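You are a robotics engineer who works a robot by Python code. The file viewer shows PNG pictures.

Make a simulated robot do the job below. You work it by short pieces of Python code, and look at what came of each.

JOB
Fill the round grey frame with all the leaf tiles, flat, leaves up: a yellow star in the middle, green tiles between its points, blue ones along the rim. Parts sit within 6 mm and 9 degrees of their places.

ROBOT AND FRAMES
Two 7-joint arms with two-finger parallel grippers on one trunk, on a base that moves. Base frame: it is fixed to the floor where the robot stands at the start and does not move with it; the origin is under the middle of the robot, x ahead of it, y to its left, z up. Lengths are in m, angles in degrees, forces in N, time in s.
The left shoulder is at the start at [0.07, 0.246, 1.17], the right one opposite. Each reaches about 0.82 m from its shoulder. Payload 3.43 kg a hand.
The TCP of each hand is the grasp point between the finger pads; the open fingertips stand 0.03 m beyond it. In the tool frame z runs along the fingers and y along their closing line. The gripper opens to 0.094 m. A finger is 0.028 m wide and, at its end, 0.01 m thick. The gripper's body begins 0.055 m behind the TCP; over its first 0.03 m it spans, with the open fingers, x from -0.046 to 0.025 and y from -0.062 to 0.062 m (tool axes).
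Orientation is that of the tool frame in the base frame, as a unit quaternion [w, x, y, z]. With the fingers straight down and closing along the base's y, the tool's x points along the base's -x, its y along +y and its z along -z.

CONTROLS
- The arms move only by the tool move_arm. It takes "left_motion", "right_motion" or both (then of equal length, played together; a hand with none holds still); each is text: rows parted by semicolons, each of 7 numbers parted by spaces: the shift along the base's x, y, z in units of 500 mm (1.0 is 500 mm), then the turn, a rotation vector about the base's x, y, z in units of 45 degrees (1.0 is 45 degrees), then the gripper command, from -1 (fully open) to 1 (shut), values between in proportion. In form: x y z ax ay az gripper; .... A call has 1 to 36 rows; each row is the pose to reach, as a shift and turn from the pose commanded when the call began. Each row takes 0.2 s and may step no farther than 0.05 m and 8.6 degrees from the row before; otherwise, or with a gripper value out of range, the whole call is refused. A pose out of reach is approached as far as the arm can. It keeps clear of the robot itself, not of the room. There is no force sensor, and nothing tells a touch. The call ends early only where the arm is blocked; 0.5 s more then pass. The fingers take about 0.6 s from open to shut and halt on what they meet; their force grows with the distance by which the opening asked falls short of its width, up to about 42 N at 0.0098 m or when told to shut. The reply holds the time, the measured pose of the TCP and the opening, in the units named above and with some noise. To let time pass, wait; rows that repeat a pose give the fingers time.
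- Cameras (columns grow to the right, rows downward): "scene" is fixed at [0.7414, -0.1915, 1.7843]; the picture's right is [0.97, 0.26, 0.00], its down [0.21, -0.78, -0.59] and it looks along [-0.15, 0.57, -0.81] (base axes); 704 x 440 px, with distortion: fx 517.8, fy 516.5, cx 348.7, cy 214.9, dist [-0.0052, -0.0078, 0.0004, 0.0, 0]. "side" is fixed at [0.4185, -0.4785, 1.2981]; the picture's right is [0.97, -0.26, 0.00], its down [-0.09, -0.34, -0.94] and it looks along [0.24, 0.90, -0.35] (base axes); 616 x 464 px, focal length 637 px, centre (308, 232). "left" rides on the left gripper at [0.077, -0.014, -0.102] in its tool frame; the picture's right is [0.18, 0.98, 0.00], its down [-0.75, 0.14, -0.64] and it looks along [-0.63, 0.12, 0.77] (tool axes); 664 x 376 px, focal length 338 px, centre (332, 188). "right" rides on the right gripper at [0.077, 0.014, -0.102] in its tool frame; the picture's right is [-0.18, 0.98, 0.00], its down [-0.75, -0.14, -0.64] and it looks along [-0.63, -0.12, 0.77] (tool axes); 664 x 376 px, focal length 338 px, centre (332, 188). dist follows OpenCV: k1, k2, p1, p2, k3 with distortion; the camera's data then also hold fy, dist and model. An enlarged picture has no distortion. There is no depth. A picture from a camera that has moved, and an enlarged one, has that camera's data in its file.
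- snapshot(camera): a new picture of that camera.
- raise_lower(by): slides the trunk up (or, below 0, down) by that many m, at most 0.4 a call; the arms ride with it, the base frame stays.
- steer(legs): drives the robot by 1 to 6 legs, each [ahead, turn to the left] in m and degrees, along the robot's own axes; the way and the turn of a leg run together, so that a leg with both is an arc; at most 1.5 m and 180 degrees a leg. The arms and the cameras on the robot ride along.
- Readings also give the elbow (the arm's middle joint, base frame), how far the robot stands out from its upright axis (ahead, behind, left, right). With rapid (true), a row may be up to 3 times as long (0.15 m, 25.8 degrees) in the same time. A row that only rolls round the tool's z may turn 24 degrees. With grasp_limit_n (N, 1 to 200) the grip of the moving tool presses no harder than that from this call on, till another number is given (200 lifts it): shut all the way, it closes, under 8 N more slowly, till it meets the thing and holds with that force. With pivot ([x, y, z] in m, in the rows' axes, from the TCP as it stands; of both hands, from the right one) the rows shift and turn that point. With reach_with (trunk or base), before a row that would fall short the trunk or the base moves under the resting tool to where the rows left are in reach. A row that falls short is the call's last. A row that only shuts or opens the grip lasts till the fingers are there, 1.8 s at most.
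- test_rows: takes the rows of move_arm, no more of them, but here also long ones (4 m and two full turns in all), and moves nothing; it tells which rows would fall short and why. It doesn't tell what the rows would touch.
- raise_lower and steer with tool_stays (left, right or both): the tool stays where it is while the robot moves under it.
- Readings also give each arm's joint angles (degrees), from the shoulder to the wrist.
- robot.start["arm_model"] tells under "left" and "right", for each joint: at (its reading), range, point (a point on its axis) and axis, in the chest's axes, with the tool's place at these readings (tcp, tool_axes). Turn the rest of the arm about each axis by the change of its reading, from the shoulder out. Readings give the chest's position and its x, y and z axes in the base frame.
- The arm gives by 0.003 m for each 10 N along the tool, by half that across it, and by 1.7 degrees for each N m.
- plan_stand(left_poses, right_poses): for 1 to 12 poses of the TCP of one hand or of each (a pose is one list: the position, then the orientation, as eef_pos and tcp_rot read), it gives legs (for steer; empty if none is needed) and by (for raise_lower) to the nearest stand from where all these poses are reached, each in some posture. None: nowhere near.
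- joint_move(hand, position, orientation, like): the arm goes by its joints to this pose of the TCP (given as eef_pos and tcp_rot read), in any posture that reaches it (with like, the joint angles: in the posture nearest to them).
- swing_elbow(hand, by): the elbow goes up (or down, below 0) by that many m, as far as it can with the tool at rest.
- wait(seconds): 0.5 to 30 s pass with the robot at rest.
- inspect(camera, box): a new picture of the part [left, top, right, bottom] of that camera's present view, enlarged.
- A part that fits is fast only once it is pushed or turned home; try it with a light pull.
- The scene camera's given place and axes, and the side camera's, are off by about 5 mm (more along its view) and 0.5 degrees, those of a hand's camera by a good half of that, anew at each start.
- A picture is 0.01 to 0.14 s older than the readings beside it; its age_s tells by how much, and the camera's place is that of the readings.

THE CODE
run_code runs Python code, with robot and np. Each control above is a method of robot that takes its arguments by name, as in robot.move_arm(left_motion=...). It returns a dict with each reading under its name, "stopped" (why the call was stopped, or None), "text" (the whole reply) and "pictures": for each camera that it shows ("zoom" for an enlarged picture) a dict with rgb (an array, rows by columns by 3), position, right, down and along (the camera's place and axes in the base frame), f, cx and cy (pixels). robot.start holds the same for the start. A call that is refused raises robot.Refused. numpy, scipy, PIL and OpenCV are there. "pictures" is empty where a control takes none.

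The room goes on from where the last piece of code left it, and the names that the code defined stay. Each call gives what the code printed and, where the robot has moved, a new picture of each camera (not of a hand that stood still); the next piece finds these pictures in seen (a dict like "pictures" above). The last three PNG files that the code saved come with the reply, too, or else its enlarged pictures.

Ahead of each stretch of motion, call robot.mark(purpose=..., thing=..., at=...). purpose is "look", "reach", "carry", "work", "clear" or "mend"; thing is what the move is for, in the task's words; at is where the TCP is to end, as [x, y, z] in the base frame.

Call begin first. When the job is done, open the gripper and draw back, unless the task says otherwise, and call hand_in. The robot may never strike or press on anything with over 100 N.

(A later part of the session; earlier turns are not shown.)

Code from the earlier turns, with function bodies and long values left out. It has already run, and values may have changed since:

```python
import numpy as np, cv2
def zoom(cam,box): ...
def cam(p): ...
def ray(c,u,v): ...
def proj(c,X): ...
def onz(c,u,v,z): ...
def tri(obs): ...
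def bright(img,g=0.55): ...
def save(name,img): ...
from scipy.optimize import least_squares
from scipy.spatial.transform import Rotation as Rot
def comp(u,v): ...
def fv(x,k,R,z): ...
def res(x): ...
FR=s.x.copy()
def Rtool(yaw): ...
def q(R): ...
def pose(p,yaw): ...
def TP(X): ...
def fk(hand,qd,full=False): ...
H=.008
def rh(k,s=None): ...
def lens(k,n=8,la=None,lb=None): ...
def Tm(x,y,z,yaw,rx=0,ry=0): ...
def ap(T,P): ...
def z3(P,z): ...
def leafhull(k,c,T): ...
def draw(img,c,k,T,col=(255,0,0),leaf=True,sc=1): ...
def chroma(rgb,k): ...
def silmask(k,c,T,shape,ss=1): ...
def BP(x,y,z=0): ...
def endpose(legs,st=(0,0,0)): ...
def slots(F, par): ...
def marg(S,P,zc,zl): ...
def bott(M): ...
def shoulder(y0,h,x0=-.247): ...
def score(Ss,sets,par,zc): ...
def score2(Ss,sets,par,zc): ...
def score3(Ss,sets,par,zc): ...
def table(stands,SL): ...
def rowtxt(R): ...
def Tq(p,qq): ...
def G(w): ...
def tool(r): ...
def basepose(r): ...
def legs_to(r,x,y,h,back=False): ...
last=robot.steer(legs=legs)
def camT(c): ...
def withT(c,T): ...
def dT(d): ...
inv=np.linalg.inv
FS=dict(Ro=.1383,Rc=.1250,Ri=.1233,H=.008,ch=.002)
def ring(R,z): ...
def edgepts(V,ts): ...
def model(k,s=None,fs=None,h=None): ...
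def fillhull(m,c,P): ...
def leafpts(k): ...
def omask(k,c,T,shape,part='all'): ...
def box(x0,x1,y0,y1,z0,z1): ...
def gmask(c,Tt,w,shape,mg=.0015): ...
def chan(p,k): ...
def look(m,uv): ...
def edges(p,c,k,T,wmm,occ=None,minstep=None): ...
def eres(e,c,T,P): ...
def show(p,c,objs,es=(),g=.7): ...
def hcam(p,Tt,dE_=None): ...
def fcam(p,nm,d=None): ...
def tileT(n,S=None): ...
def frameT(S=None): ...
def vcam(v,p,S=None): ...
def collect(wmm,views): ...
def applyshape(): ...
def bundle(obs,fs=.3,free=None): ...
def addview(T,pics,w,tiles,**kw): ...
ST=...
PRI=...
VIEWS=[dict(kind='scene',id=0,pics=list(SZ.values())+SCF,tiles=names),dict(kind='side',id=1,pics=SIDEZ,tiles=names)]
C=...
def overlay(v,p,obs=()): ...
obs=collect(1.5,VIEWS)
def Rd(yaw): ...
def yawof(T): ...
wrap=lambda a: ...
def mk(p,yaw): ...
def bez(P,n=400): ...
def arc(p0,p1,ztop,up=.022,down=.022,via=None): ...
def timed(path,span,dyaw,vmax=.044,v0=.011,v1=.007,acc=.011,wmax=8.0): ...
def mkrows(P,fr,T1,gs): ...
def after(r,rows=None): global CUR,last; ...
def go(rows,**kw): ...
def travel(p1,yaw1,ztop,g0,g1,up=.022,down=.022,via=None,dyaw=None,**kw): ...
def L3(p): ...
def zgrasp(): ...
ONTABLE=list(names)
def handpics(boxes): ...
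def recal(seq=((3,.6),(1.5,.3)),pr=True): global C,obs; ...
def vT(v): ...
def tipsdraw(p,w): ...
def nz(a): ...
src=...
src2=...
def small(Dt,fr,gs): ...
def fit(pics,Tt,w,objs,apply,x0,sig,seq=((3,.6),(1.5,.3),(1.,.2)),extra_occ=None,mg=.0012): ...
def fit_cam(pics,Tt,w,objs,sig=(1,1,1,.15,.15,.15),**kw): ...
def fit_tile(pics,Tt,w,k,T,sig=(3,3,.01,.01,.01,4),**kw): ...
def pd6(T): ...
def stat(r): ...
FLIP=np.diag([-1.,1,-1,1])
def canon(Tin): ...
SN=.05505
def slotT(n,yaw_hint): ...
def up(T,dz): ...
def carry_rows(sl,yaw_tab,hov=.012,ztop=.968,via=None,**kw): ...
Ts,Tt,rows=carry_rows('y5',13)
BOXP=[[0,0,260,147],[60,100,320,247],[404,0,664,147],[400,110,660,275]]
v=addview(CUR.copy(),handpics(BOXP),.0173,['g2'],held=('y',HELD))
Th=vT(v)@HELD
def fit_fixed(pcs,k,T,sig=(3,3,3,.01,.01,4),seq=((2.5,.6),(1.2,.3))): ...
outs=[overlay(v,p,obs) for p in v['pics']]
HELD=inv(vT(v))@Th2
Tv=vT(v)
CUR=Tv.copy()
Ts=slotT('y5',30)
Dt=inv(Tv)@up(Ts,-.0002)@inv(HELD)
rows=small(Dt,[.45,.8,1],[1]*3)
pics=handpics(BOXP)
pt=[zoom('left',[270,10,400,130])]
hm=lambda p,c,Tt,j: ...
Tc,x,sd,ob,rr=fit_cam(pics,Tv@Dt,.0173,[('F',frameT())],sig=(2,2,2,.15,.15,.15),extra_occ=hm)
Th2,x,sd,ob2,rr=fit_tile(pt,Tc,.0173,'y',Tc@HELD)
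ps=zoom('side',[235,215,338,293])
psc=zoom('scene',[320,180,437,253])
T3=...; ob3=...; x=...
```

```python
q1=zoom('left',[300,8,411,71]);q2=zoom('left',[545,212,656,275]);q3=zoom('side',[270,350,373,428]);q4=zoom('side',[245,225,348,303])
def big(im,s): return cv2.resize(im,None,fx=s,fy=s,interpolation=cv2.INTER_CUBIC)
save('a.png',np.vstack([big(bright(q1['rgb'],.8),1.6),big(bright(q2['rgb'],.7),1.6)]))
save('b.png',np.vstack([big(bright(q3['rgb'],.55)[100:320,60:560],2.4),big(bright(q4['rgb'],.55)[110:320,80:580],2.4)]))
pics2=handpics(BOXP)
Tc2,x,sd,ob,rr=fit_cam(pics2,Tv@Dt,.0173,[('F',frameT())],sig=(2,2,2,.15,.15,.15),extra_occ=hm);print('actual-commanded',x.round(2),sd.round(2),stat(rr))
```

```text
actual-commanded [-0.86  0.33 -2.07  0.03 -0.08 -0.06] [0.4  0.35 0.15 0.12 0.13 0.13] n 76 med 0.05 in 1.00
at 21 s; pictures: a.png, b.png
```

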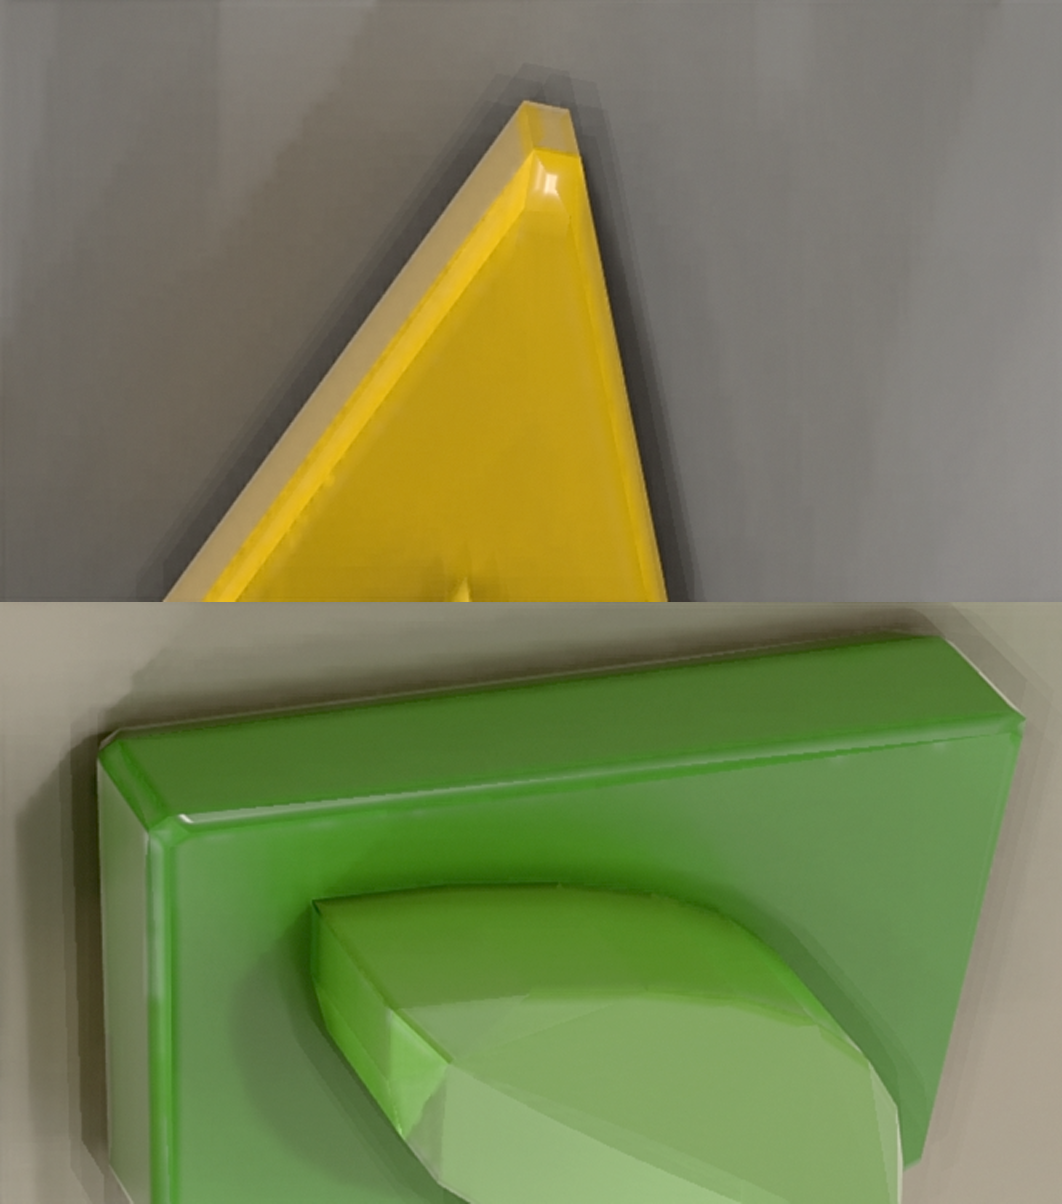

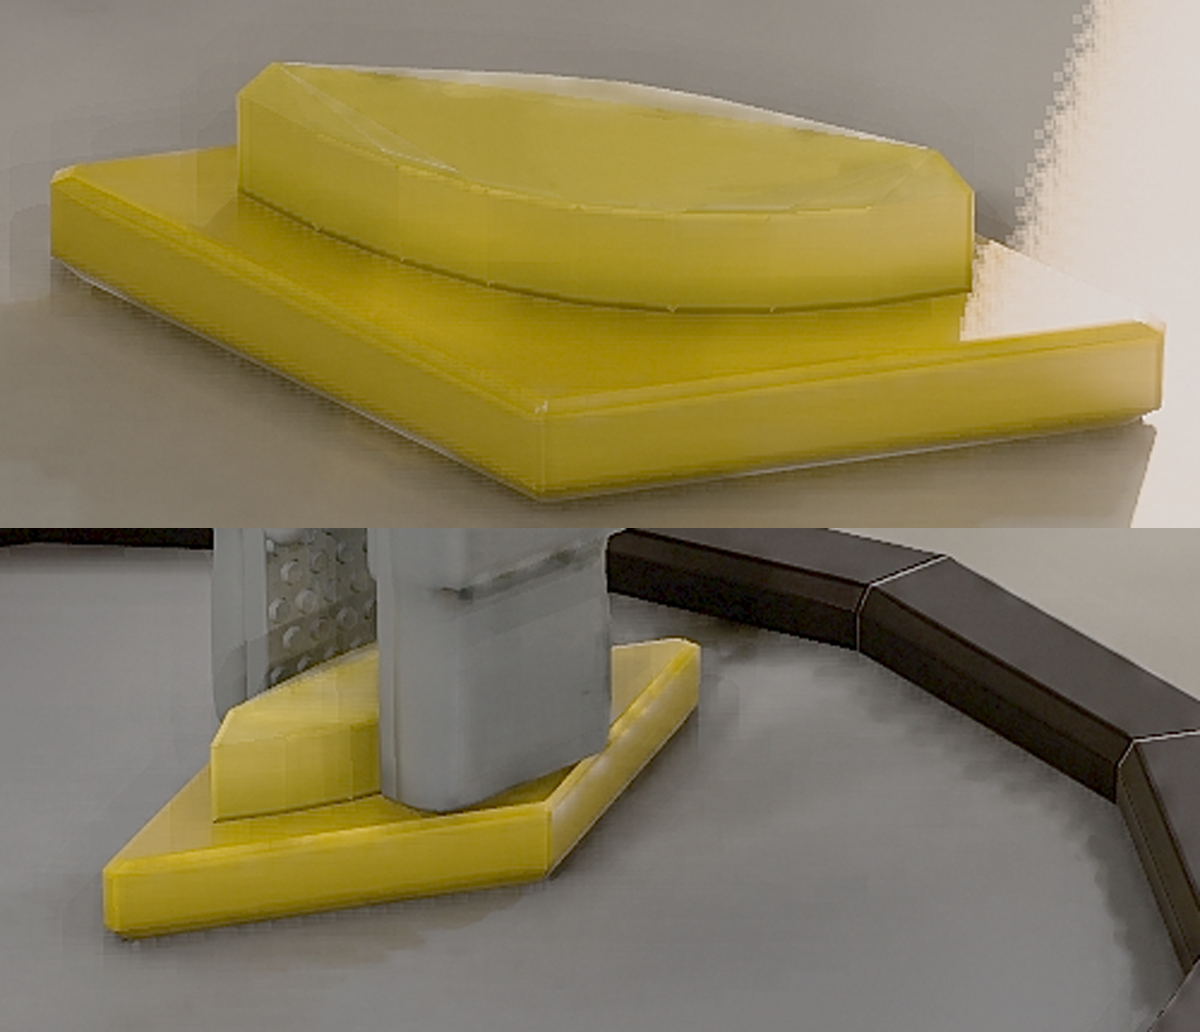

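```python
BV=.0008
src=src.replace('''        L=[];R=rh(k,s)
        for z in (0,h or H):
            V=z3(R,z);ts''','''        L=[]
        for V in tilerings(k,s,h,b):
            ts''').replace("def model(k,s=None,fs=None,h=None):",'''def tilerings(k,s=None,h=None,b=None):
    s=s or GEO[k]['s'];h=h or H;b=b or BV;si=s-2*b/np.sin(np.radians(2*HALF[k]))
    return [z3(rh(k,si),0),z3(rh(k,s),b),z3(rh(k,s),h-b),z3(rh(k,si),h)]
def model(k,s=None,fs=None,h=None,b=None):''').replace("fillhull(m,c,ap(T,np.vstack([z3(rh(k),0),z3(rh(k),H)])))","fillhull(m,c,ap(T,np.vstack(tilerings(k))))")
src=src.replace("    sc=c['f']/dep*1e-3\n","""    sc=c['f']/dep*1e-3
    if k!='F':   # keep, of the four rings, only the outermost
        m4=len(P)//4;n4=n.reshape(4,m4,2);u4=uv.reshape(4,m4,2);o4=ok.reshape(4,m4)
        cen=proj(c,ap(T,[[0,0,H/2]]))[0];nn=n4[1]*np.sign(((u4[1]+u4[2])/2-cen)[:,None,:]@n4[1][:,:,None])[:,0]
        best=np.argmax((u4*nn[None]).sum(2),0);ok=(o4&(np.arange(4)[:,None]==best[None])).reshape(-1)
""")
src2=src2.replace("model(k,s*1e-3,h=S['h'][0]*1e-3)","model(k,s*1e-3,h=S['h'][0]*1e-3,b=S['h'][1]*1e-3)").replace("globals()['H']=ST['h'][0]*1e-3","globals()['H']=ST['h'][0]*1e-3;globals()['BV']=ST['h'][1]*1e-3")
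src2=src2.replace("S['z'][0]*1e-3,v[2])","S['z'][int(n.endswith('p'))]*1e-3,v[2])")
src2=src2.replace("if v.get('held') is not None:","if 'occ' in p: occ=p['occ']\n            if v.get('held') is not None:")
exec(src);exec(src2)
ST['h']=np.array([8.6,.8]);PRI['h']=(np.array([8.5,.8]),np.array([1.,.15]));ST['z'][0]-=.6;applyshape()
VIEWS[6]['tiles']=['g4']
ST['t_y5p']=np.array([Th2[0,3]*1e3,Th2[1,3]*1e3+.5,yawof(Tc)])
v7=addview(Tc.copy(),pics+pt+[q1,q2],.0173,['g4','y5p']);PRI['v7']=(np.zeros(6),np.array([1.,1,1,.15,.15,.15]))
for p,i,nm in((psc,0,'scene'),(ps,1,'side'),(q4,1,'side')):
    p['only']=['y5p'];p['occ']=gmask(fcam(p,nm),Tc,.0173,p['rgb'].shape);VIEWS[i]['pics'].append(p)
for i in(0,1): VIEWS[i]['tiles']=VIEWS[i]['tiles']+['y5p']
recal(((2.,.5),(1.2,.25),(1.,.2)))
def resrep():
  for kind in('scene','side','hand'):
    for k in 'Fygb':
        rr=[eres(e,vcam(vv,p),frameT() if n=='F' else tileT(n),model(k)[0]) for vv,p,n,e in obs if vv['kind']==kind and n[0]==k]
        if rr: rr=np.concatenate(rr);print(kind,k,len(rr),np.median(rr).round(2),np.median(np.abs(rr)).round(2),end=' | ')
  print()
resrep()
for vv,p,n,e in obs:
    if n=='y5p': print(vv['kind'],eres(e,vcam(vv,p),tileT(n),model('y')[0]).round(1))
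print('tile in slot',pd6(inv(slotT('y5',30))@tileT('y5p')),C['t_y5p'],'in hand',pd6(inv(vT(v7))@tileT('y5p')@FLIP))
```

```text
med 0.108
dE [-1.3  -1.08  1.55  0.15  0.12 -0.08] [0.27 0.53 0.93 0.1  0.09 0.1 ]
scene [ 6.62  2.33 -0.12  0.13 -0.04 -0.03] [1.78 1.69 1.47 0.08 0.1  0.09]
side [ 0.72 -1.6  -4.14 -0.19  0.27  0.21] [1.61 1.11 1.46 0.03 0.1  0.04]
z [861.44 876.38] [1.04 1.02]
F [597.59 430.42 106.77] [0.62 0.46 0.18]
s [53.63 53.78 51.66] [0.17 0.16 0.34]
h [8.76 0.78] [0.22 0.12]
fs [139.73 125.77 124.25   7.85] [0.22 0.25 0.2  0.17]
v5 [-0.06  0.08  0.15 -0.02  0.01  0.02] [0.63 0.66 0.5  0.12 0.13 0.1 ]
pad [1.03] [0.26]
v6 [ 0.5   0.15 -0.14  0.01  0.06 -0.01] [0.53 0.53 0.46 0.11 0.12 0.12]
v7 [ 0.25  0.35 -0.1   0.14 -0.06 -0.03] [0.52 0.53 0.46 0.1  0.12 0.13]
scene F 653 0.01 0.19 | scene y 308 0.01 0.06 | scene g 376 0.02 0.1 | scene b 245 -0.04 0.07 | side F 416 0.03 0.07 | side y 204 -0.03 0.1 | side g 210 0.06 0.11 | side b 134 0.08 0.15 | hand F 676 0.01 0.12 | hand y 369 0.01 0.05 | hand g 283 0.06 0.13 | hand b 513 0.17 0.26 | 
scene [ 0.  -0.  -0.  -0.   0.  -0.  -0.   0.  -0.  -0.  -0.  -0.  -0.  -0.1  0.2  0.1  0.2  0.1  0.1  0.1  0.1  0.1  0.1  0.1  0.2  0.1 -0.1 -0.  -0.1
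 -0.2 -0.2 -0.1 -0.1 -0.2 -0.1]
side [ 0.1  0.2  0.2  0.1  0.1  0.1  0.2  0.2  0.2  0.1  0.1  0.  -0.  -0.2  0.1 -0.  -0.  -0.1 -0.  -0.  -0.  -0.  -0.  -0.  -0.  -0.  -0.1 -0.  -0.3
 -0.3 -0.3 -0.3 -0.3 -0.3 -0.3 -0.3]
side [ 0.1  0.1  0.1  0.2  0.2  0.2  0.1  0.1  0.1  0.2  0.  -0.  -0.1 -0.2  0.1 -0.  -0.  -0.  -0.  -0.  -0.  -0.  -0.  -0.  -0.  -0.1 -0.  -0.  -0.3
 -0.3 -0.3 -0.3 -0.3 -0.3 -0.3 -0.3]
hand [ 0.   0.   0.   0.  -0.  -0.  -0.  -0.  -0.1 -0.1  0.   0.   0.   0.   0.   0.   0.1  0.1  0.1]
hand [ 0.   0.  -0.  -0.  -0.  -0.  -0.   0.   0.   0.   0.1  0.1]
tile in slot [1.01 1.03 0.   0.   0.   0.18] [0.6606 0.4925 0.2763] in hand [-0.08 -0.01 39.69 -0.16  0.15 -0.12]
at 21 s; pictures: none, as the robot has not moved
```

```python
HELD=inv(vT(v7))@tileT('y5p');Ts=slotT('y5',30)
print('hover: tile in slot',pd6(inv(Ts)@vT(VIEWS[6])@HELD),' commanded move',pd6(Dt),' actual',pd6(inv(vT(VIEWS[6]))@vT(v7)))
Tc2,x,sd,ob,rr=fit_cam(pics2,vT(v7),.0173,[('F',frameT())],sig=(2,2,2,.15,.15,.15),extra_occ=hm);print('hand only',x.round(2),stat(rr),pd6(inv(Ts)@Tc2@HELD))
for p,j,e in ob: print(e['i']//126,eres(e,hcam(p,Tc2),frameT(),model('F')[0]).round(1))
for vv,p,n,e in obs:
    if n=='F' and vv['kind']!='hand':
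        rr=eres(e,vcam(vv,p),frameT(),model('F')[0]);g=e['i']//126;print(vv['kind'],{int(a):(int((g==a).sum()),round(float(np.median(rr[g==a])),2)) for a in set(g)})
```

```text
hover: tile in slot [-0.22  0.48 10.9   0.29  0.29  0.25]  commanded move [-0.41 -0.07 13.06  0.12 -0.14  0.17]  actual [-1.06  0.72 10.9   0.29 -0.29  0.07]
hand only [ 0.08 -0.16 -0.01 -0.05 -0.05 -0.02] n 77 med 0.04 in 1.00 [ 0.96  0.91  0.01  0.05 -0.05  0.2 ]
[1 1 1 1 1 1 1 4 4 4 4 4 4 4 4 4 4] [-0.1 -0.1 -0.1 -0.  -0.1 -0.1  0.  -0.   0.1  0.   0.  -0.1 -0.1 -0.  -0.  -0.  -0. ]
[1 1 1 1 1 1 1 1 4 4 4 4 4 4 4 4 4 4 4 4] [-0.  -0.  -0.  -0.1 -0.   0.  -0.  -0.  -0.1  0.  -0.   0.  -0.  -0.  -0.  -0.  -0.1 -0.  -0.1 -0. ]
[1 1 4 4 4 4 4 4 4 4] [ 0.1  0.  -0.  -0.  -0.   0.   0.   0.   0.1  0.1]
[1 1 1 1 1 1 1 1 1 1 1 1 1 1 1 4 4 4 4 4 4 4 4 4 4 4 4 4 4 4] [ 0.1  0.   0.1  0.1  0.1  0.   0.1  0.   0.1  0.   0.  -0.  -0.  -0.  -0.  -0.   0.1  0.   0.   0.   0.  -0.  -0.  -0.   0.1  0.   0.1  0.1  0.1
  0.1]
scene {1: (51, -0.1), 3: (4, 0.61), 4: (52, -0.0)}
scene {0: (31, 0.24), 1: (3, -0.06), 2: (25, -0.14), 3: (45, 0.27), 4: (7, 0.1)}
scene {0: (22, 0.37), 1: (11, -0.54), 2: (22, -0.19), 3: (41, 0.16), 4: (14, 0.0)}
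scene {0: (53, 0.22), 1: (74, -0.13), 2: (49, -0.29), 3: (67, 0.27), 4: (82, -0.01)}
side {0: (16, 0.24), 1: (39, 0.03), 2: (26, 0.05), 3: (9, 0.08), 4: (28, -0.12)}
side {0: (18, 0.01), 1: (36, 0.02), 2: (27, 0.16), 3: (9, 0.28), 4: (32, -0.13)}
side {0: (27, 0.09), 1: (15, 0.04), 2: (26, 0.03), 3: (9, 0.05), 4: (11, -0.03)}
side {0: (27, -0.01), 1: (10, -0.03), 2: (28, 0.16), 3: (9, 0.26), 4: (14, -0.07)}
at 21 s; pictures: none, as the robot has not moved
```

```python
CUR=vT(v7).copy();T7=CUR.copy()
Dt=np.eye(4);Dt[:3,3]=[.0006,-.0007,-.0023];Dt[:3,:3]=Rot.from_euler('z',.15,degrees=True).as_matrix()
rows=small(Dt,[(1,1)],[1])
robot.mark(purpose='carry',thing='yellow leaf tile',at=L3(CUR[:3,3]+[-.0005,-.0008,0]))
r=go(rows)
pics2=handpics(BOXP);pt=[zoom('left',[270,10,400,130])]
Tc2,x,sd,ob,rr=fit_cam(pics2,T7,.0173,[('F',frameT())],sig=(2,2,2,.15,.15,.15),extra_occ=hm);print('moved',x.round(2),stat(rr),pd6(inv(Ts)@Tc2@HELD))
Th2,x,sd,ob2,rr=fit_tile(pt,Tc2,.0173,'y',Tc2@HELD);print('in-hand shift',x.round(2),stat(rr))
```

```text
t 21.9 err mm [ 0.8  1.7 -1.2] deg [ 0.37 -0.06  0.  ] w 0.0173 q [159.1, 23.0, -76.8, 136.4, 50.9, -25.6, -47.2] elbow [ 0.16 -0.49  1.4 ] chest 1.1714
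moved [-0.03 -0.08  0.03 -0.11 -0.06  0.06] n 77 med 0.04 in 1.00 [ 1.08  1.02 -0.03  0.11 -0.06  0.12]
in-hand shift [ 0.03 -0.09 -0.    0.    0.    0.03] n 21 med 0.01 in 1.00
at 22 s; pictures: scene, side, 186_zoom.png, 187_zoom.png, 188_zoom.png
```

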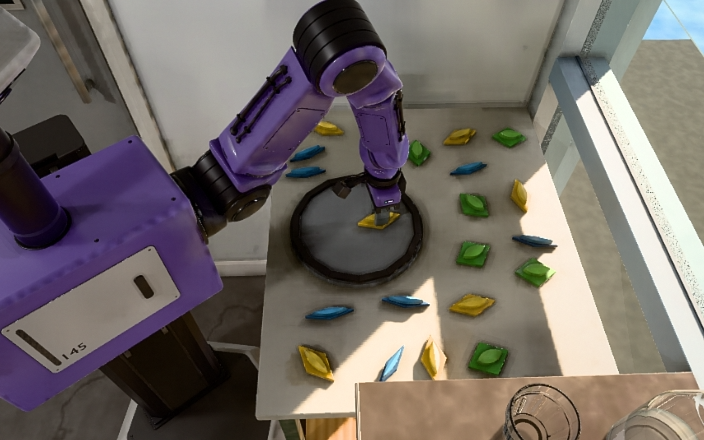

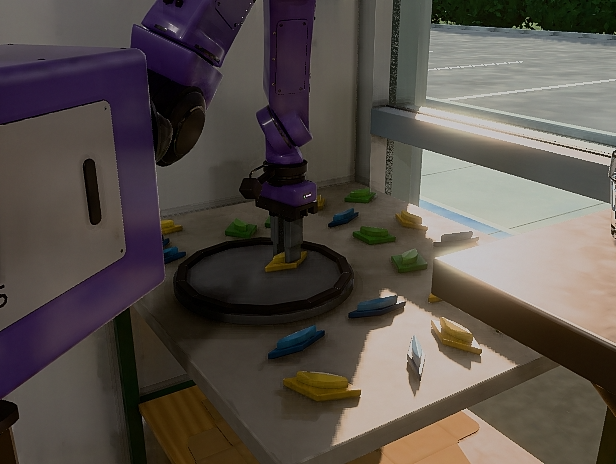

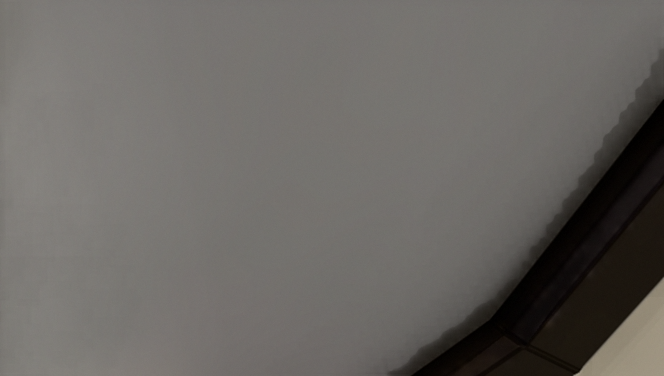

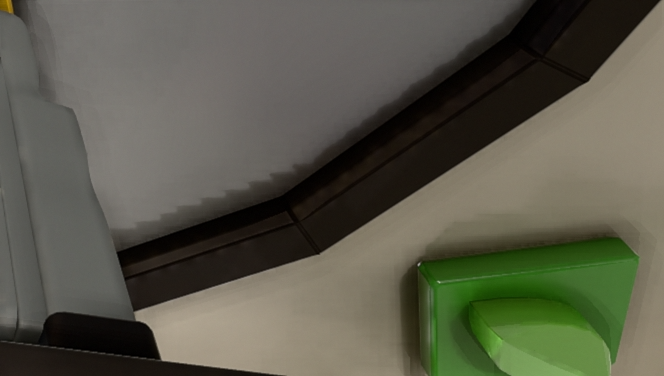

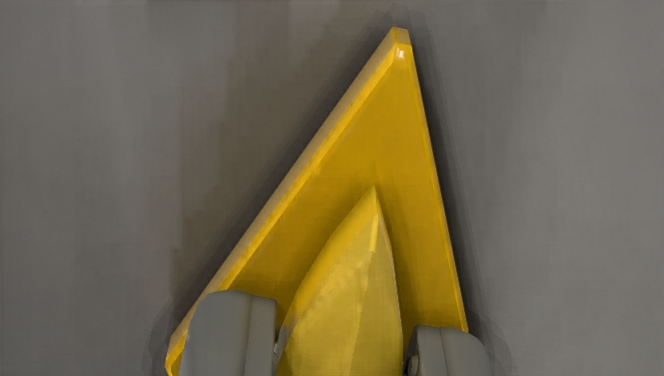

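```python
r=robot.wait(seconds=0.6);print(r['time_s'],r['left_eef_pos'],r['left_joint angles'])
pics2=handpics(BOXP);pt=[zoom('left',[270,10,400,130])]
Tc2,x,sd,ob,rr=fit_cam(pics2,T7,.0173,[('F',frameT())],sig=(2,2,2,.15,.15,.15),extra_occ=hm);print('moved',x.round(2),stat(rr),pd6(inv(Ts)@Tc2@HELD))
Th2,x,sd,ob2,rr=fit_tile(pt,Tc2,.0173,'y',Tc2@HELD);print('in-hand shift',x.round(2),stat(rr))
save('a.png',np.zeros((8,8,3),np.uint8))
```

```text
22.5 [0.6415, 0.4569, 0.9172] [159.1, 23.0, -76.8, 136.5, 50.9, -25.5, -47.3]
moved [-0.13 -0.11  0.07 -0.13 -0.06  0.12] n 76 med 0.05 in 1.00 [ 1.18  1.   -0.07  0.13 -0.06  0.06]
in-hand shift [ 0.03 -0.09 -0.    0.    0.    0.11] n 21 med 0.01 in 1.00
at 23 s; pictures: scene, side, a.png
```

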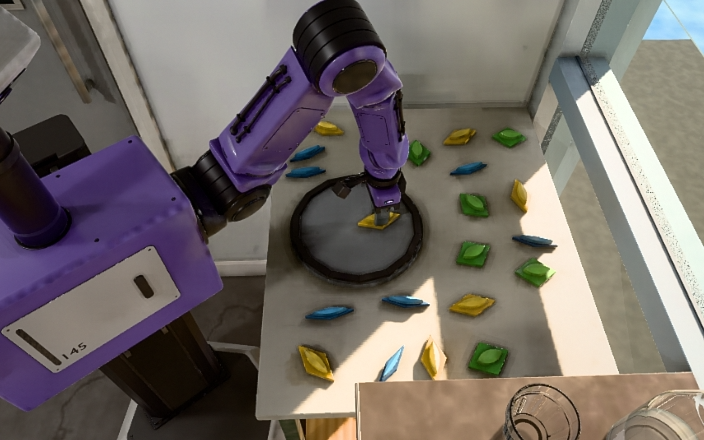

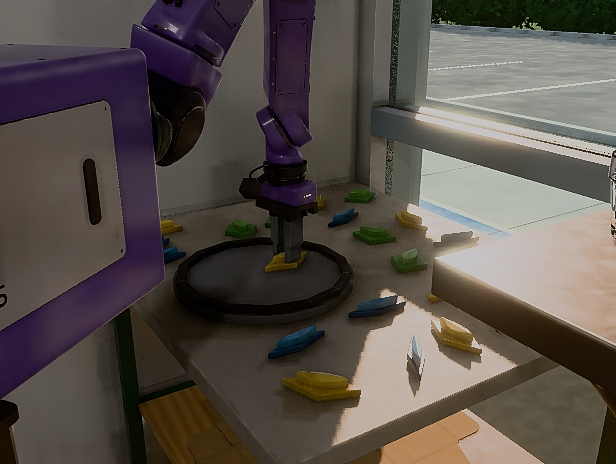

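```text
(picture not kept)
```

```python
print('hover actual - commanded',pd6(inv(Tt)@vT(VIEWS[6])))
D1=np.eye(4);D1[:3,3]=[-.00041,-.00007,.01306];D1[:3,:3]=Rot.from_rotvec(np.radians([.12,-.14,.17])).as_matrix()
print('down  actual - commanded',pd6(inv(Tt@D1)@T7))
print('now   actual - commanded',pd6(inv(Tt@D1@Dt)@Tc2),' tile at commanded',pd6(inv(Ts)@Tt@D1@Dt@HELD))
```

```text
hover actual - commanded [ 0.24 -0.13 -0.61 -0.12  0.15 -0.05]
down  actual - commanded [-0.38  0.69 -2.77  0.05 -0.01 -0.14]
now   actual - commanded [-1.1   1.28 -0.4  -0.08 -0.06 -0.18]  tile at commanded [ 0.02 -0.32 -0.47  0.05  0.01 -0.11]
at 23 s; pictures: none, as the robot has not moved
```

```python
CMD=Tt@D1@Dt
for qq in ([157.8,20.5,-77.3,136.6,50.9,-29.2,-44.6],[159.0,23.1,-76.9,136.3,51.0,-25.8,-47.0],[159.1,23.0,-76.8,136.5,50.9,-25.5,-47.3]):
    P,R_=fk('left',qq);print(R_.T@P*1e3 if False else P*1e3)
robot.mark(purpose='mend',thing='yellow leaf tile',at=L3(CUR[:3,3]+[-.001,-.001,.002]))
Dt2=np.eye(4);Dt2[:3,3]=[0,.0002,-.002];CUR=Tc2.copy()
r=go(small(Dt2,[(1,1),(1,1)],[1,1]));CMD=CMD@Dt2
pics2=handpics(BOXP);pt=[zoom('left',[270,10,400,130])]
Tc3,x,sd,ob,rr=fit_cam(pics2,Tc2@Dt2,.0173,[('F',frameT())],sig=(2,2,2,.15,.15,.15),extra_occ=hm);print(stat(rr),'tile in slot',pd6(inv(Ts)@Tc3@HELD),'actual-cmd',pd6(inv(CMD)@Tc3))
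Th2,x,sd,ob2,rr=fit_tile(pt,Tc3,.0173,'y',Tc3@HELD);print('in-hand shift',x.round(2),stat(rr))
save('a.png',np.zeros((8,8,3),np.uint8))
```

```text
[ 113.5361  525.9312 -244.0883]
[ 113.6276  526.862  -254.8787]
[ 113.9066  526.1059 -254.8938]
t 23.1 err mm [ 0.8 -1.7 -2.4] deg [ 0.13 -0.11 -0.4 ] w 0.0173 q [159.1, 22.7, -76.7, 136.6, 50.8, -25.7, -47.1] elbow [ 0.16 -0.49  1.41] chest 1.1713
n 78 med 0.03 in 1.00 tile in slot [ 0.98 -0.58  0.41  0.18 -0.08 -0.03] actual-cmd [-0.9  -0.54  1.13 -0.12 -0.09 -0.09]
in-hand shift [ 0.02 -0.11 -0.    0.    0.    0.12] n 21 med 0.01 in 1.00
at 23 s; pictures: scene, side, a.png
```

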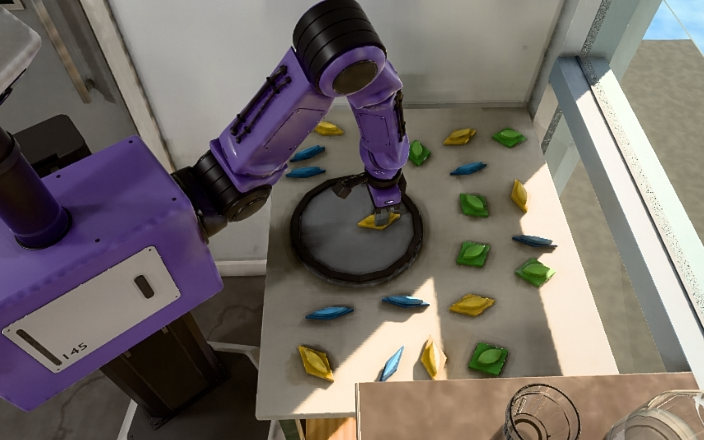

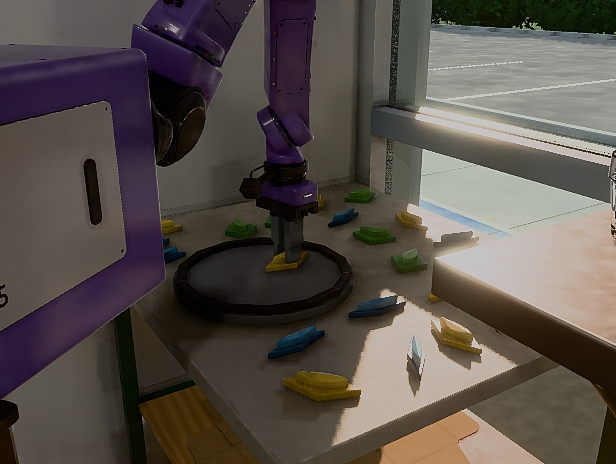

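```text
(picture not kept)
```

```python
Dt2=np.eye(4);Dt2[:3,3]=[.001,.0007,0.0001];CUR=Tc3.copy()
r=go(small(Dt2,[(1,1),(1,1)],[1,1]));CMD=CMD@Dt2
pics2=handpics(BOXP);pt=[zoom('left',[270,10,400,130])]
Tc4,x,sd,ob,rr=fit_cam(pics2,Tc3@Dt2,.0173,[('F',frameT())],sig=(2,2,2,.15,.15,.15),extra_occ=hm);print(stat(rr),'tile in slot',pd6(inv(Ts)@Tc4@HELD),'actual-cmd',pd6(inv(CMD)@Tc4))
save('a.png',np.zeros((8,8,3),np.uint8))
```

```text
t 23.8 err mm [-1.1 -0.5  1.2] deg [ 0.07 -0.11 -0.3 ] w 0.0173 q [159.4, 22.7, -76.9, 136.9, 50.8, -25.4, -47.5] elbow [ 0.16 -0.49  1.41] chest 1.1714
n 80 med 0.03 in 1.00 tile in slot [-1.09 -0.14  0.43  0.21 -0.09 -0.08] actual-cmd [ 0.18 -0.83  1.   -0.16 -0.1  -0.03]
at 24 s; pictures: scene, side, a.png
```

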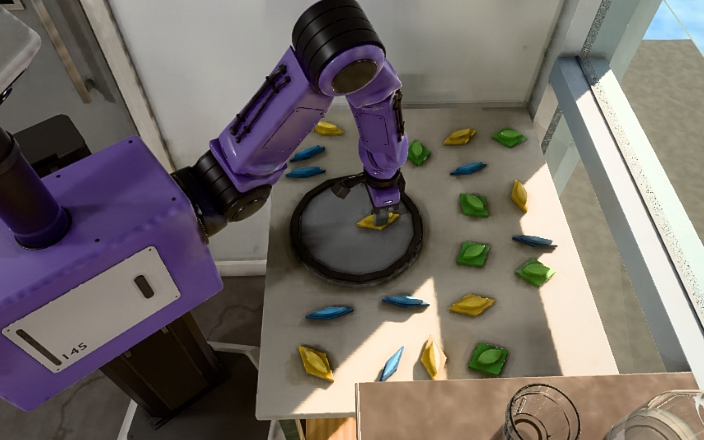

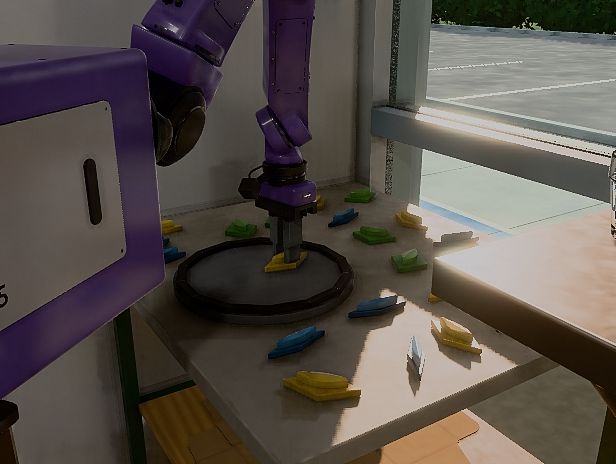

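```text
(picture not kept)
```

```python
src6=r'''
LEAFW={'y':.0173}
OPEN={'y':.040,'g':.042,'b':.034}
def step(T,row):
    T=T.copy();T[:3,3]+=np.array(row[:3])*.5;T[:3,:3]=Rot.from_rotvec(np.radians(np.array(row[3:6])*45)).as_matrix()@T[:3,:3];return T
def after(r,rows=None):
    global CUR,last
    last=r;M=tool(r)
    if rows is None or r['stopped']: CUR=M;return
    CUR=step(CUR,rows[-1]);d=pd6(inv(CUR)@M)
    print('t',r['time_s'],'read-cmd',d,'w',r['left_grip_width'],'q',r['left_joint angles'],'elbow',TP(r['left_elbow']).round(2),'chest',r['chest position'][2])
def blend(Ta,g):
    global CUR
    d=inv(CUR)@Ta;LOG.append(pd6(d));print('actual-cmd',pd6(d));x=np.r_[d[:3,3]*1e3,np.degrees(Rot.from_matrix(d[:3,:3]).as_rotvec())];CUR=CUR@dT(x*g)
def tocc(k,T,it=3): return lambda p,c,Tt,j: cv2.dilate(omask(k,c,Tt@T,p['rgb'].shape),np.ones((3,3),np.uint8),iterations=it)
def reach(n,yaw_tab,wrel=None,ztop=.957,via=None,dz=0,**kw):
    global TARGET
    t=ST['t_'+n];a=t[2]+180*np.round((yaw_tab+16.6-t[2])/180);p=[t[0]*1e-3,t[1]*1e-3,ST['z'][0]*1e-3+H+.0015+.03+dz]
    g0=G(wrel) if wrel else G(OPEN[n[0]])
    rows=travel(p,a,ztop,g0,G(OPEN[n[0]]),up=.02,down=.022,via=via,v0=.008,**kw)
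    if wrel: rows=[[0]*6+[g0]]+rows
    t=robot.test_rows(left_motion=rowtxt(rows))['text']
    if 'every row is in reach' not in t: raise RuntimeError(t)
    if wrel:
        robot.mark(purpose='clear',thing=CN[PREV[0]]+' leaf tile',at=L3(CUR[:3,3]));go(rows[:1]);rows=rows[1:]
    robot.mark(purpose='reach',thing=CN[n[0]]+' leaf tile',at=L3(p));TARGET=n
    return go(rows)
CN={'y':'yellow','g':'green','b':'blue'}
def see_pick(n,sig=(2,2,2,.12,.12,2)):
    """tile in the tool frame, fingers still open"""
    global HELD,pk
    w=last['left_grip_width'];pk=[zoom('left',[230,0,450,124]),zoom('left',[230,100,450,224])]
    T0=CUR@canon(inv(CUR)@tileT(n))
    T1,x,sd,ob,rr=fit_tile(pk,CUR,w,n[0],T0,sig=sig)
    HELD=inv(CUR)@T1;print(n,'in tool',pd6(HELD@FLIP),'sd',sd.round(2)[:3],stat(rr))
    return np.vstack([show(p,hcam(p,CUR),[(n[0],T1)],[e for pp,j,e in ob if pp is p]) for p in pk])
'''
exec(src6);LOG=[]
Tp=Tc4@HELD;ST['t_y5q']=None;del ST['t_y5q']
PLACED={'y5':dict(k='y',T=Tm(Tp[0,3],Tp[1,3],ST['z'][1]*1e-3,yawof(Tc4)+pd6(HELD@FLIP)[5]*-1))}
print(pd6(inv(slotT('y5',30))@PLACED['y5']['T']))
CUR=CMD.copy();PREV='y5'
r=reach('y2',26,wrel=.027)
save('a.png',see_pick('y2'))
```

```text
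[-1.09 -0.14  0.    0.    0.   -0.08]
t 24.3 read-cmd [ 0.41 -0.4  -0.11 -0.13 -0.22  0.22] w 0.0272 q [159.4, 22.7, -76.9, 136.9, 50.8, -25.4, -47.5] elbow [ 0.16 -0.49  1.41] chest 1.1714
t 27.6 read-cmd [ 2.01  0.06  0.6  -0.21 -0.08 -0.05] w 0.0401 q [150.3, 79.2, -86.7, 34.4, 51.5, -81.2, 0.9] elbow [ 0.23 -0.33  1.19] chest 1.1687
y2 in tool [-2.43  0.62 39.83  0.    0.    0.1 ] sd [0.21 0.07 0.34] n 48 med 0.01 in 1.00
at 28 s; pictures: scene, left, side, a.png
```

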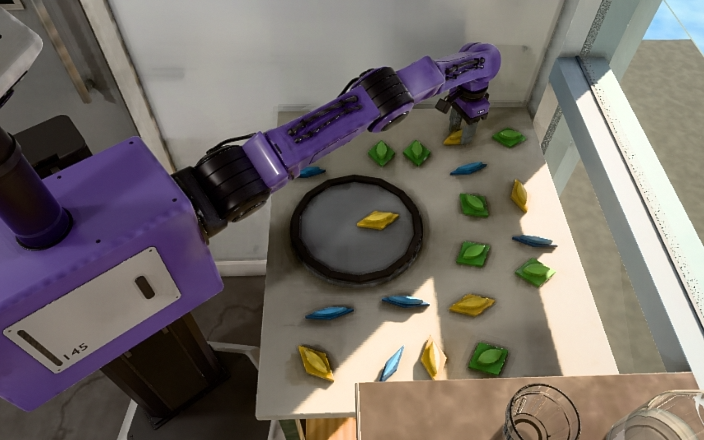

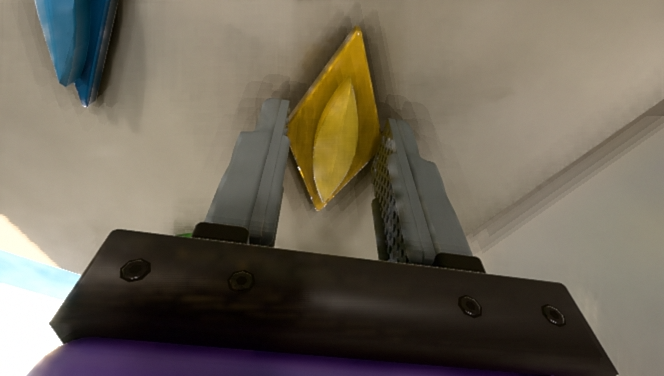

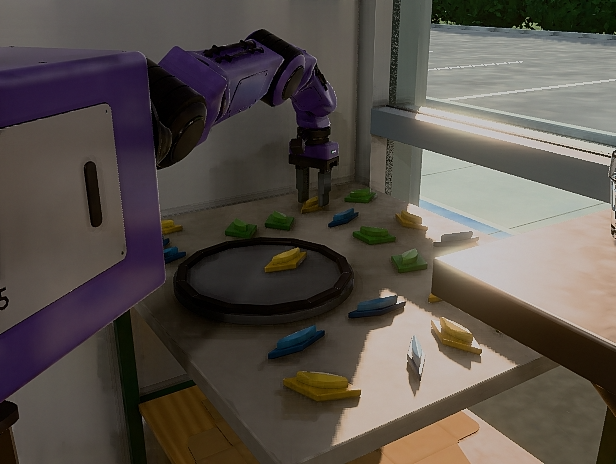

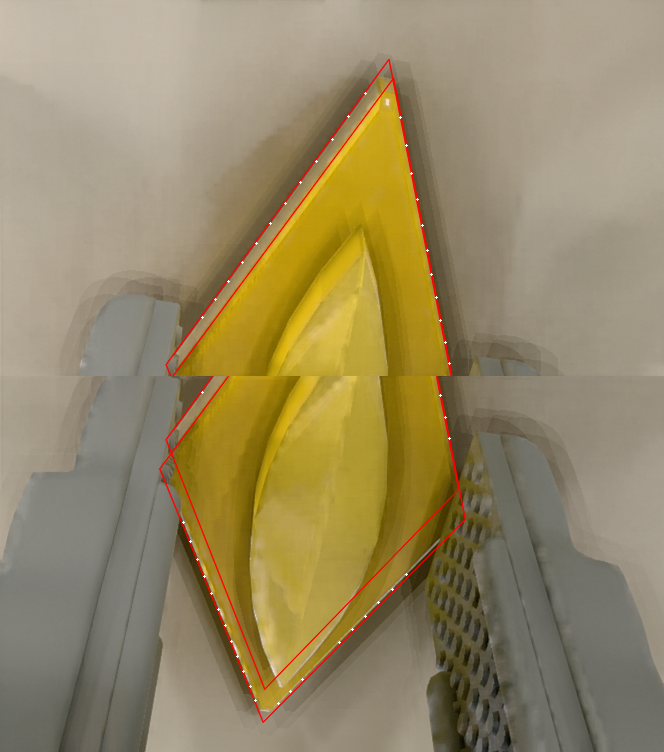

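```python
src7=r'''
def nomslots():
    f=ST['F'];return slots([f[0]*1e-3,f[1]*1e-3,np.radians(f[2])],0)
def poly(k,x,s=None):  # x: mm, mm, deg
    a=np.radians(x[2]);R=np.array([[np.cos(a),-np.sin(a)],[np.sin(a),np.cos(a)]]);return rh(k,s)*1e3@R.T+x[:2]
def rimpoly(): return ap(frameT(),ring(FS['Ri'],0))[:,:2]*1e3
def adjacency():
    S={n:v*[1e3,1e3,1] for n,v in nomslots().items()};Pl={n:poly(n[0],S[n],SN) for n in S};Pl['R']=rimpoly();E_=[(n,i,(P[i]+P[(i+1)%len(P)])/2) for n,P in Pl.items() for i in range(len(P))]
    return S,[(a[0],a[1],b[0],b[1]) for i,a in enumerate(E_) for b in E_[i+1:] if a[0]!=b[0] and np.linalg.norm(a[2]-b[2])<4]
def gaps(X,adj):
    Pl={n:poly(n[0],x) for n,x in X.items()};Pl['R']=rimpoly();out=[]
    for a,i,b,j in adj:
        A=Pl[a];B=Pl[b];p=np.array([A[i],A[(i+1)%4]]);p=p+(p[::-1]-p)*.04;q0,q1=B[j],B[(j+1)%len(B)];d=(q1-q0)/np.linalg.norm(q1-q0)
        out.append((p-q0)@np.array([d[1],-d[0]])*(-1 if b=='R' else 1))
    return np.array(out)
def T2x(T,ref):
    a=np.degrees(np.arctan2(T[1,0],T[0,0]));return np.array([T[0,3]*1e3,T[1,3]*1e3,ref[2]+(a-ref[2]+90)%180-90])
def layout():
    S,adj=adjacency();X=dict(S)
    for n,d in PLACED.items(): X[n]=T2x(d['T'],S[n])
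    fr=[n for n in S if n not in PLACED]
    if not fr: return X,adj
    def f(x):
        Y=dict(X);Y.update({n:S[n]+x[3*i:3*i+3] for i,n in enumerate(fr)});return np.r_[np.exp(-gaps(Y,adj).ravel()/1.2),.03*x]
    x=least_squares(f,np.zeros(3*len(fr)),max_nfev=12).x
    X.update({n:S[n]+x[3*i:3*i+3] for i,n in enumerate(fr)});return X,adj
def target(sl,yaw_hint):
    X,adj=layout();x=X[sl];a=x[2]+180*np.round((yaw_hint-x[2])/180);return Tm(x[0]*1e-3,x[1]*1e-3,ST['z'][1]*1e-3,a)
def gaprep(sl,T):
    S,adj=adjacency();X={n:T2x(d['T'],S[n]) for n,d in PLACED.items()};X[sl]=T2x(T,S[sl])
    ad=[a for a in adj if sl in(a[0],a[2]) and a[0] in X and (a[2] in X or a[2]=='R')]
    return {(a[2] if a[0]==sl else a[0])+'.%d'%i:g.round(1).tolist() for i,(a,g) in enumerate(zip(ad,gaps(X,ad)))} if ad else {}
def carry(sl,yaw_tab,hov=.014,ztop=.970,via=None,close=True,**kw):
    global HELD,SLOT,YAWH
    SLOT=sl;YAWH=yaw_tab+16.6
    if close: HELD[1,3]=0
    Tt=up(target(sl,YAWH),hov)@inv(HELD)
    rows=travel(Tt[:3,3],yawof(Tt),ztop,1,1,up=.02,down=.018,via=via,v0=.008,v1=.005,**kw)
    t=robot.test_rows(left_motion=rowtxt(rows))['text']
    if 'every row is in reach' not in t: raise RuntimeError(t)
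    if close:
        go([[0]*6+[1]]);LEAFW[sl[0]]=last['left_grip_width']
        if last['left_grip_width']<.005: raise RuntimeError('nothing gripped')
        ONTABLE.remove(TARGET)
    robot.mark(purpose='carry',thing=CN[sl[0]]+' leaf tile',at=L3(Tt[:3,3]-[0,0,hov]))
    return go(rows)
BOXP=[[0,0,260,147],[60,110,320,257],[404,0,664,147],[400,120,660,267],[202,0,462,147]]
def see_place(refit=True,g=.3):
    global HELD,TA,pp_
    k=SLOT[0];w=last['left_grip_width'];pp_=handpics(BOXP);pt=[zoom('left',[250,5,430,135])]
    Th,x,sd,obh,rr=fit_tile(pt,CUR,w,k,CUR@HELD,sig=(3,1,.01,.01,.01,3));HELD=inv(CUR)@Th;print('in hand',pd6(HELD@FLIP),'shift',x.round(2),stat(rr))
    pl=list(PLACED);objs=[('F',frameT())]+[(PLACED[n]['k'],PLACED[n]['T']) for n in pl];K=np.ones((3,3),np.uint8);cache={}
    def occ(p,c,Tt,j):
        key=(id(p),Tt.tobytes())
        if key not in cache:
            sh=p['rgb'].shape;cache[key]=(cv2.dilate(omask(k,c,Tt@HELD,sh),K,iterations=5),[omask(a,c,T,sh) for a,T in objs],[omask(a,c,T,sh,'leaf') if a!='F' else 0 for a,T in objs])
        hm_,ms,lf=cache[key];m=hm_.copy()
        for i in range(len(objs)):
            if i!=j: m|=cv2.dilate(ms[i],K,iterations=2)
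        return m
    TA,x,sd,ob,rr=fit_cam(pp_,CUR,w,objs[:1],sig=(1.5,1.5,1.5,.2,.2,.2),extra_occ=lambda p,c,Tt,j:occ(p,c,Tt,0));print('frame',stat(rr),'sd',sd.round(2));blend(TA,g)
    es=list(ob)
    if refit:
        for j,n in enumerate(pl):
            try: T1,x,sd,o2,rr=fit_tile(pp_,TA,w,PLACED[n]['k'],PLACED[n]['T'],sig=(.5,.5,.01,.01,.01,.7),seq=((1.2,.3),(.8,.2)),extra_occ=lambda p,c,Tt,_:occ(p,c,Tt,j+1))
            except RuntimeError: continue
            if len(rr)>=12: print('  ',n,x.round(2)[[0,1,5]],stat(rr));es+=o2
    Ts=target(SLOT,YAWH);print('tile in target',pd6(inv(Ts)@TA@HELD),gaprep(SLOT,TA@HELD))
    o=[show(p,hcam(p,TA),objs+[(k,TA@HELD)],[e for pp,j,e in es+obh if pp is p]) for p in pp_+pt]
    return np.vstack([np.hstack([o[0],o[2]]),np.hstack([o[1],o[3]]),np.hstack([o[4],o[5]])])
def setdown(zend=.0003,fr=((.55,.3),(1,.58),(1,.82),(1,1),(1,1))):
    Ts=target(SLOT,YAWH);Dt=inv(TA)@up(Ts,zend)@inv(HELD);Dt[:3,:3]=Rot.from_rotvec(Rot.from_matrix(Dt[:3,:3]).as_rotvec()*[0,0,1]).as_matrix()
    e=inv(Ts)@TA@Dt@HELD;Dt[:3,3]-=HELD[:3,:3]@(e[:3,3]-[0,0,zend])
    print('move',pd6(Dt));return go(small(Dt,list(fr),[1]*len(fr)))
def commit():
    global PREV
    T=TA@HELD;PLACED[SLOT]=dict(k=SLOT[0],T=Tm(T[0,3],T[1,3],ST['z'][1]*1e-3,np.degrees(np.arctan2(T[1,0],T[0,0]))));PREV=SLOT
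'''
exec(src7)
S_,adj=adjacency();print(len(adj),gaps(S_,adj).mean(1).round(1))
r=carry('y6',65)
save('a.png',see_place())
```

```text
49 [1.2 1.1 1.1 1.2 1.4 1.4 1.2 1.3 1.3 1.4 1.2 1.2 1.1 1.4 1.3 1.3 1.4 1.2 1.2 1.1 1.4 1.3 1.3 1.4 1.2 1.2 1.1 1.4 1.4 1.3 1.3 1.2 1.2 1.1 1.4 1.4 1.3
 1.3 1.2 1.1 1.2 1.4 1.4 1.3 1.3 1.2 1.4 1.3 1.3]
t 30.3 read-cmd [ 1.58  0.09  0.4  -0.21 -0.08 -0.05] w 0.0171 q [150.4, 79.2, -86.9, 34.6, 51.7, -80.9, 0.6] elbow [ 0.23 -0.34  1.19] chest 1.1688
t 33.7 read-cmd [ 0.05  1.34 -1.6  -0.41 -0.05 -0.11] w 0.0171 q [148.5, 20.9, -84.1, 138.2, 71.0, -39.0, -12.6] elbow [ 0.18 -0.53  1.39] chest 1.1723
in hand [-1.87 -0.4  39.83  0.    0.   -0.14] shift [-0.56 -0.4  -0.    0.    0.    0.24] n 19 med 0.01 in 1.00
frame n 89 med 0.05 in 1.00 sd [0.44 0.41 0.15 0.14 0.14 0.14]
actual-cmd [ 0.23  1.04 -0.16 -0.25 -0.06 -0.02]
   y5 [-0.05  0.05  0.17] n 81 med 0.14 in 0.85
tile in target [-0.75  0.81 14.16  0.25 -0.06  0.27] {'y5.0': [1.6, 1.4]}
at 34 s; pictures: scene, left, side, a.png
```

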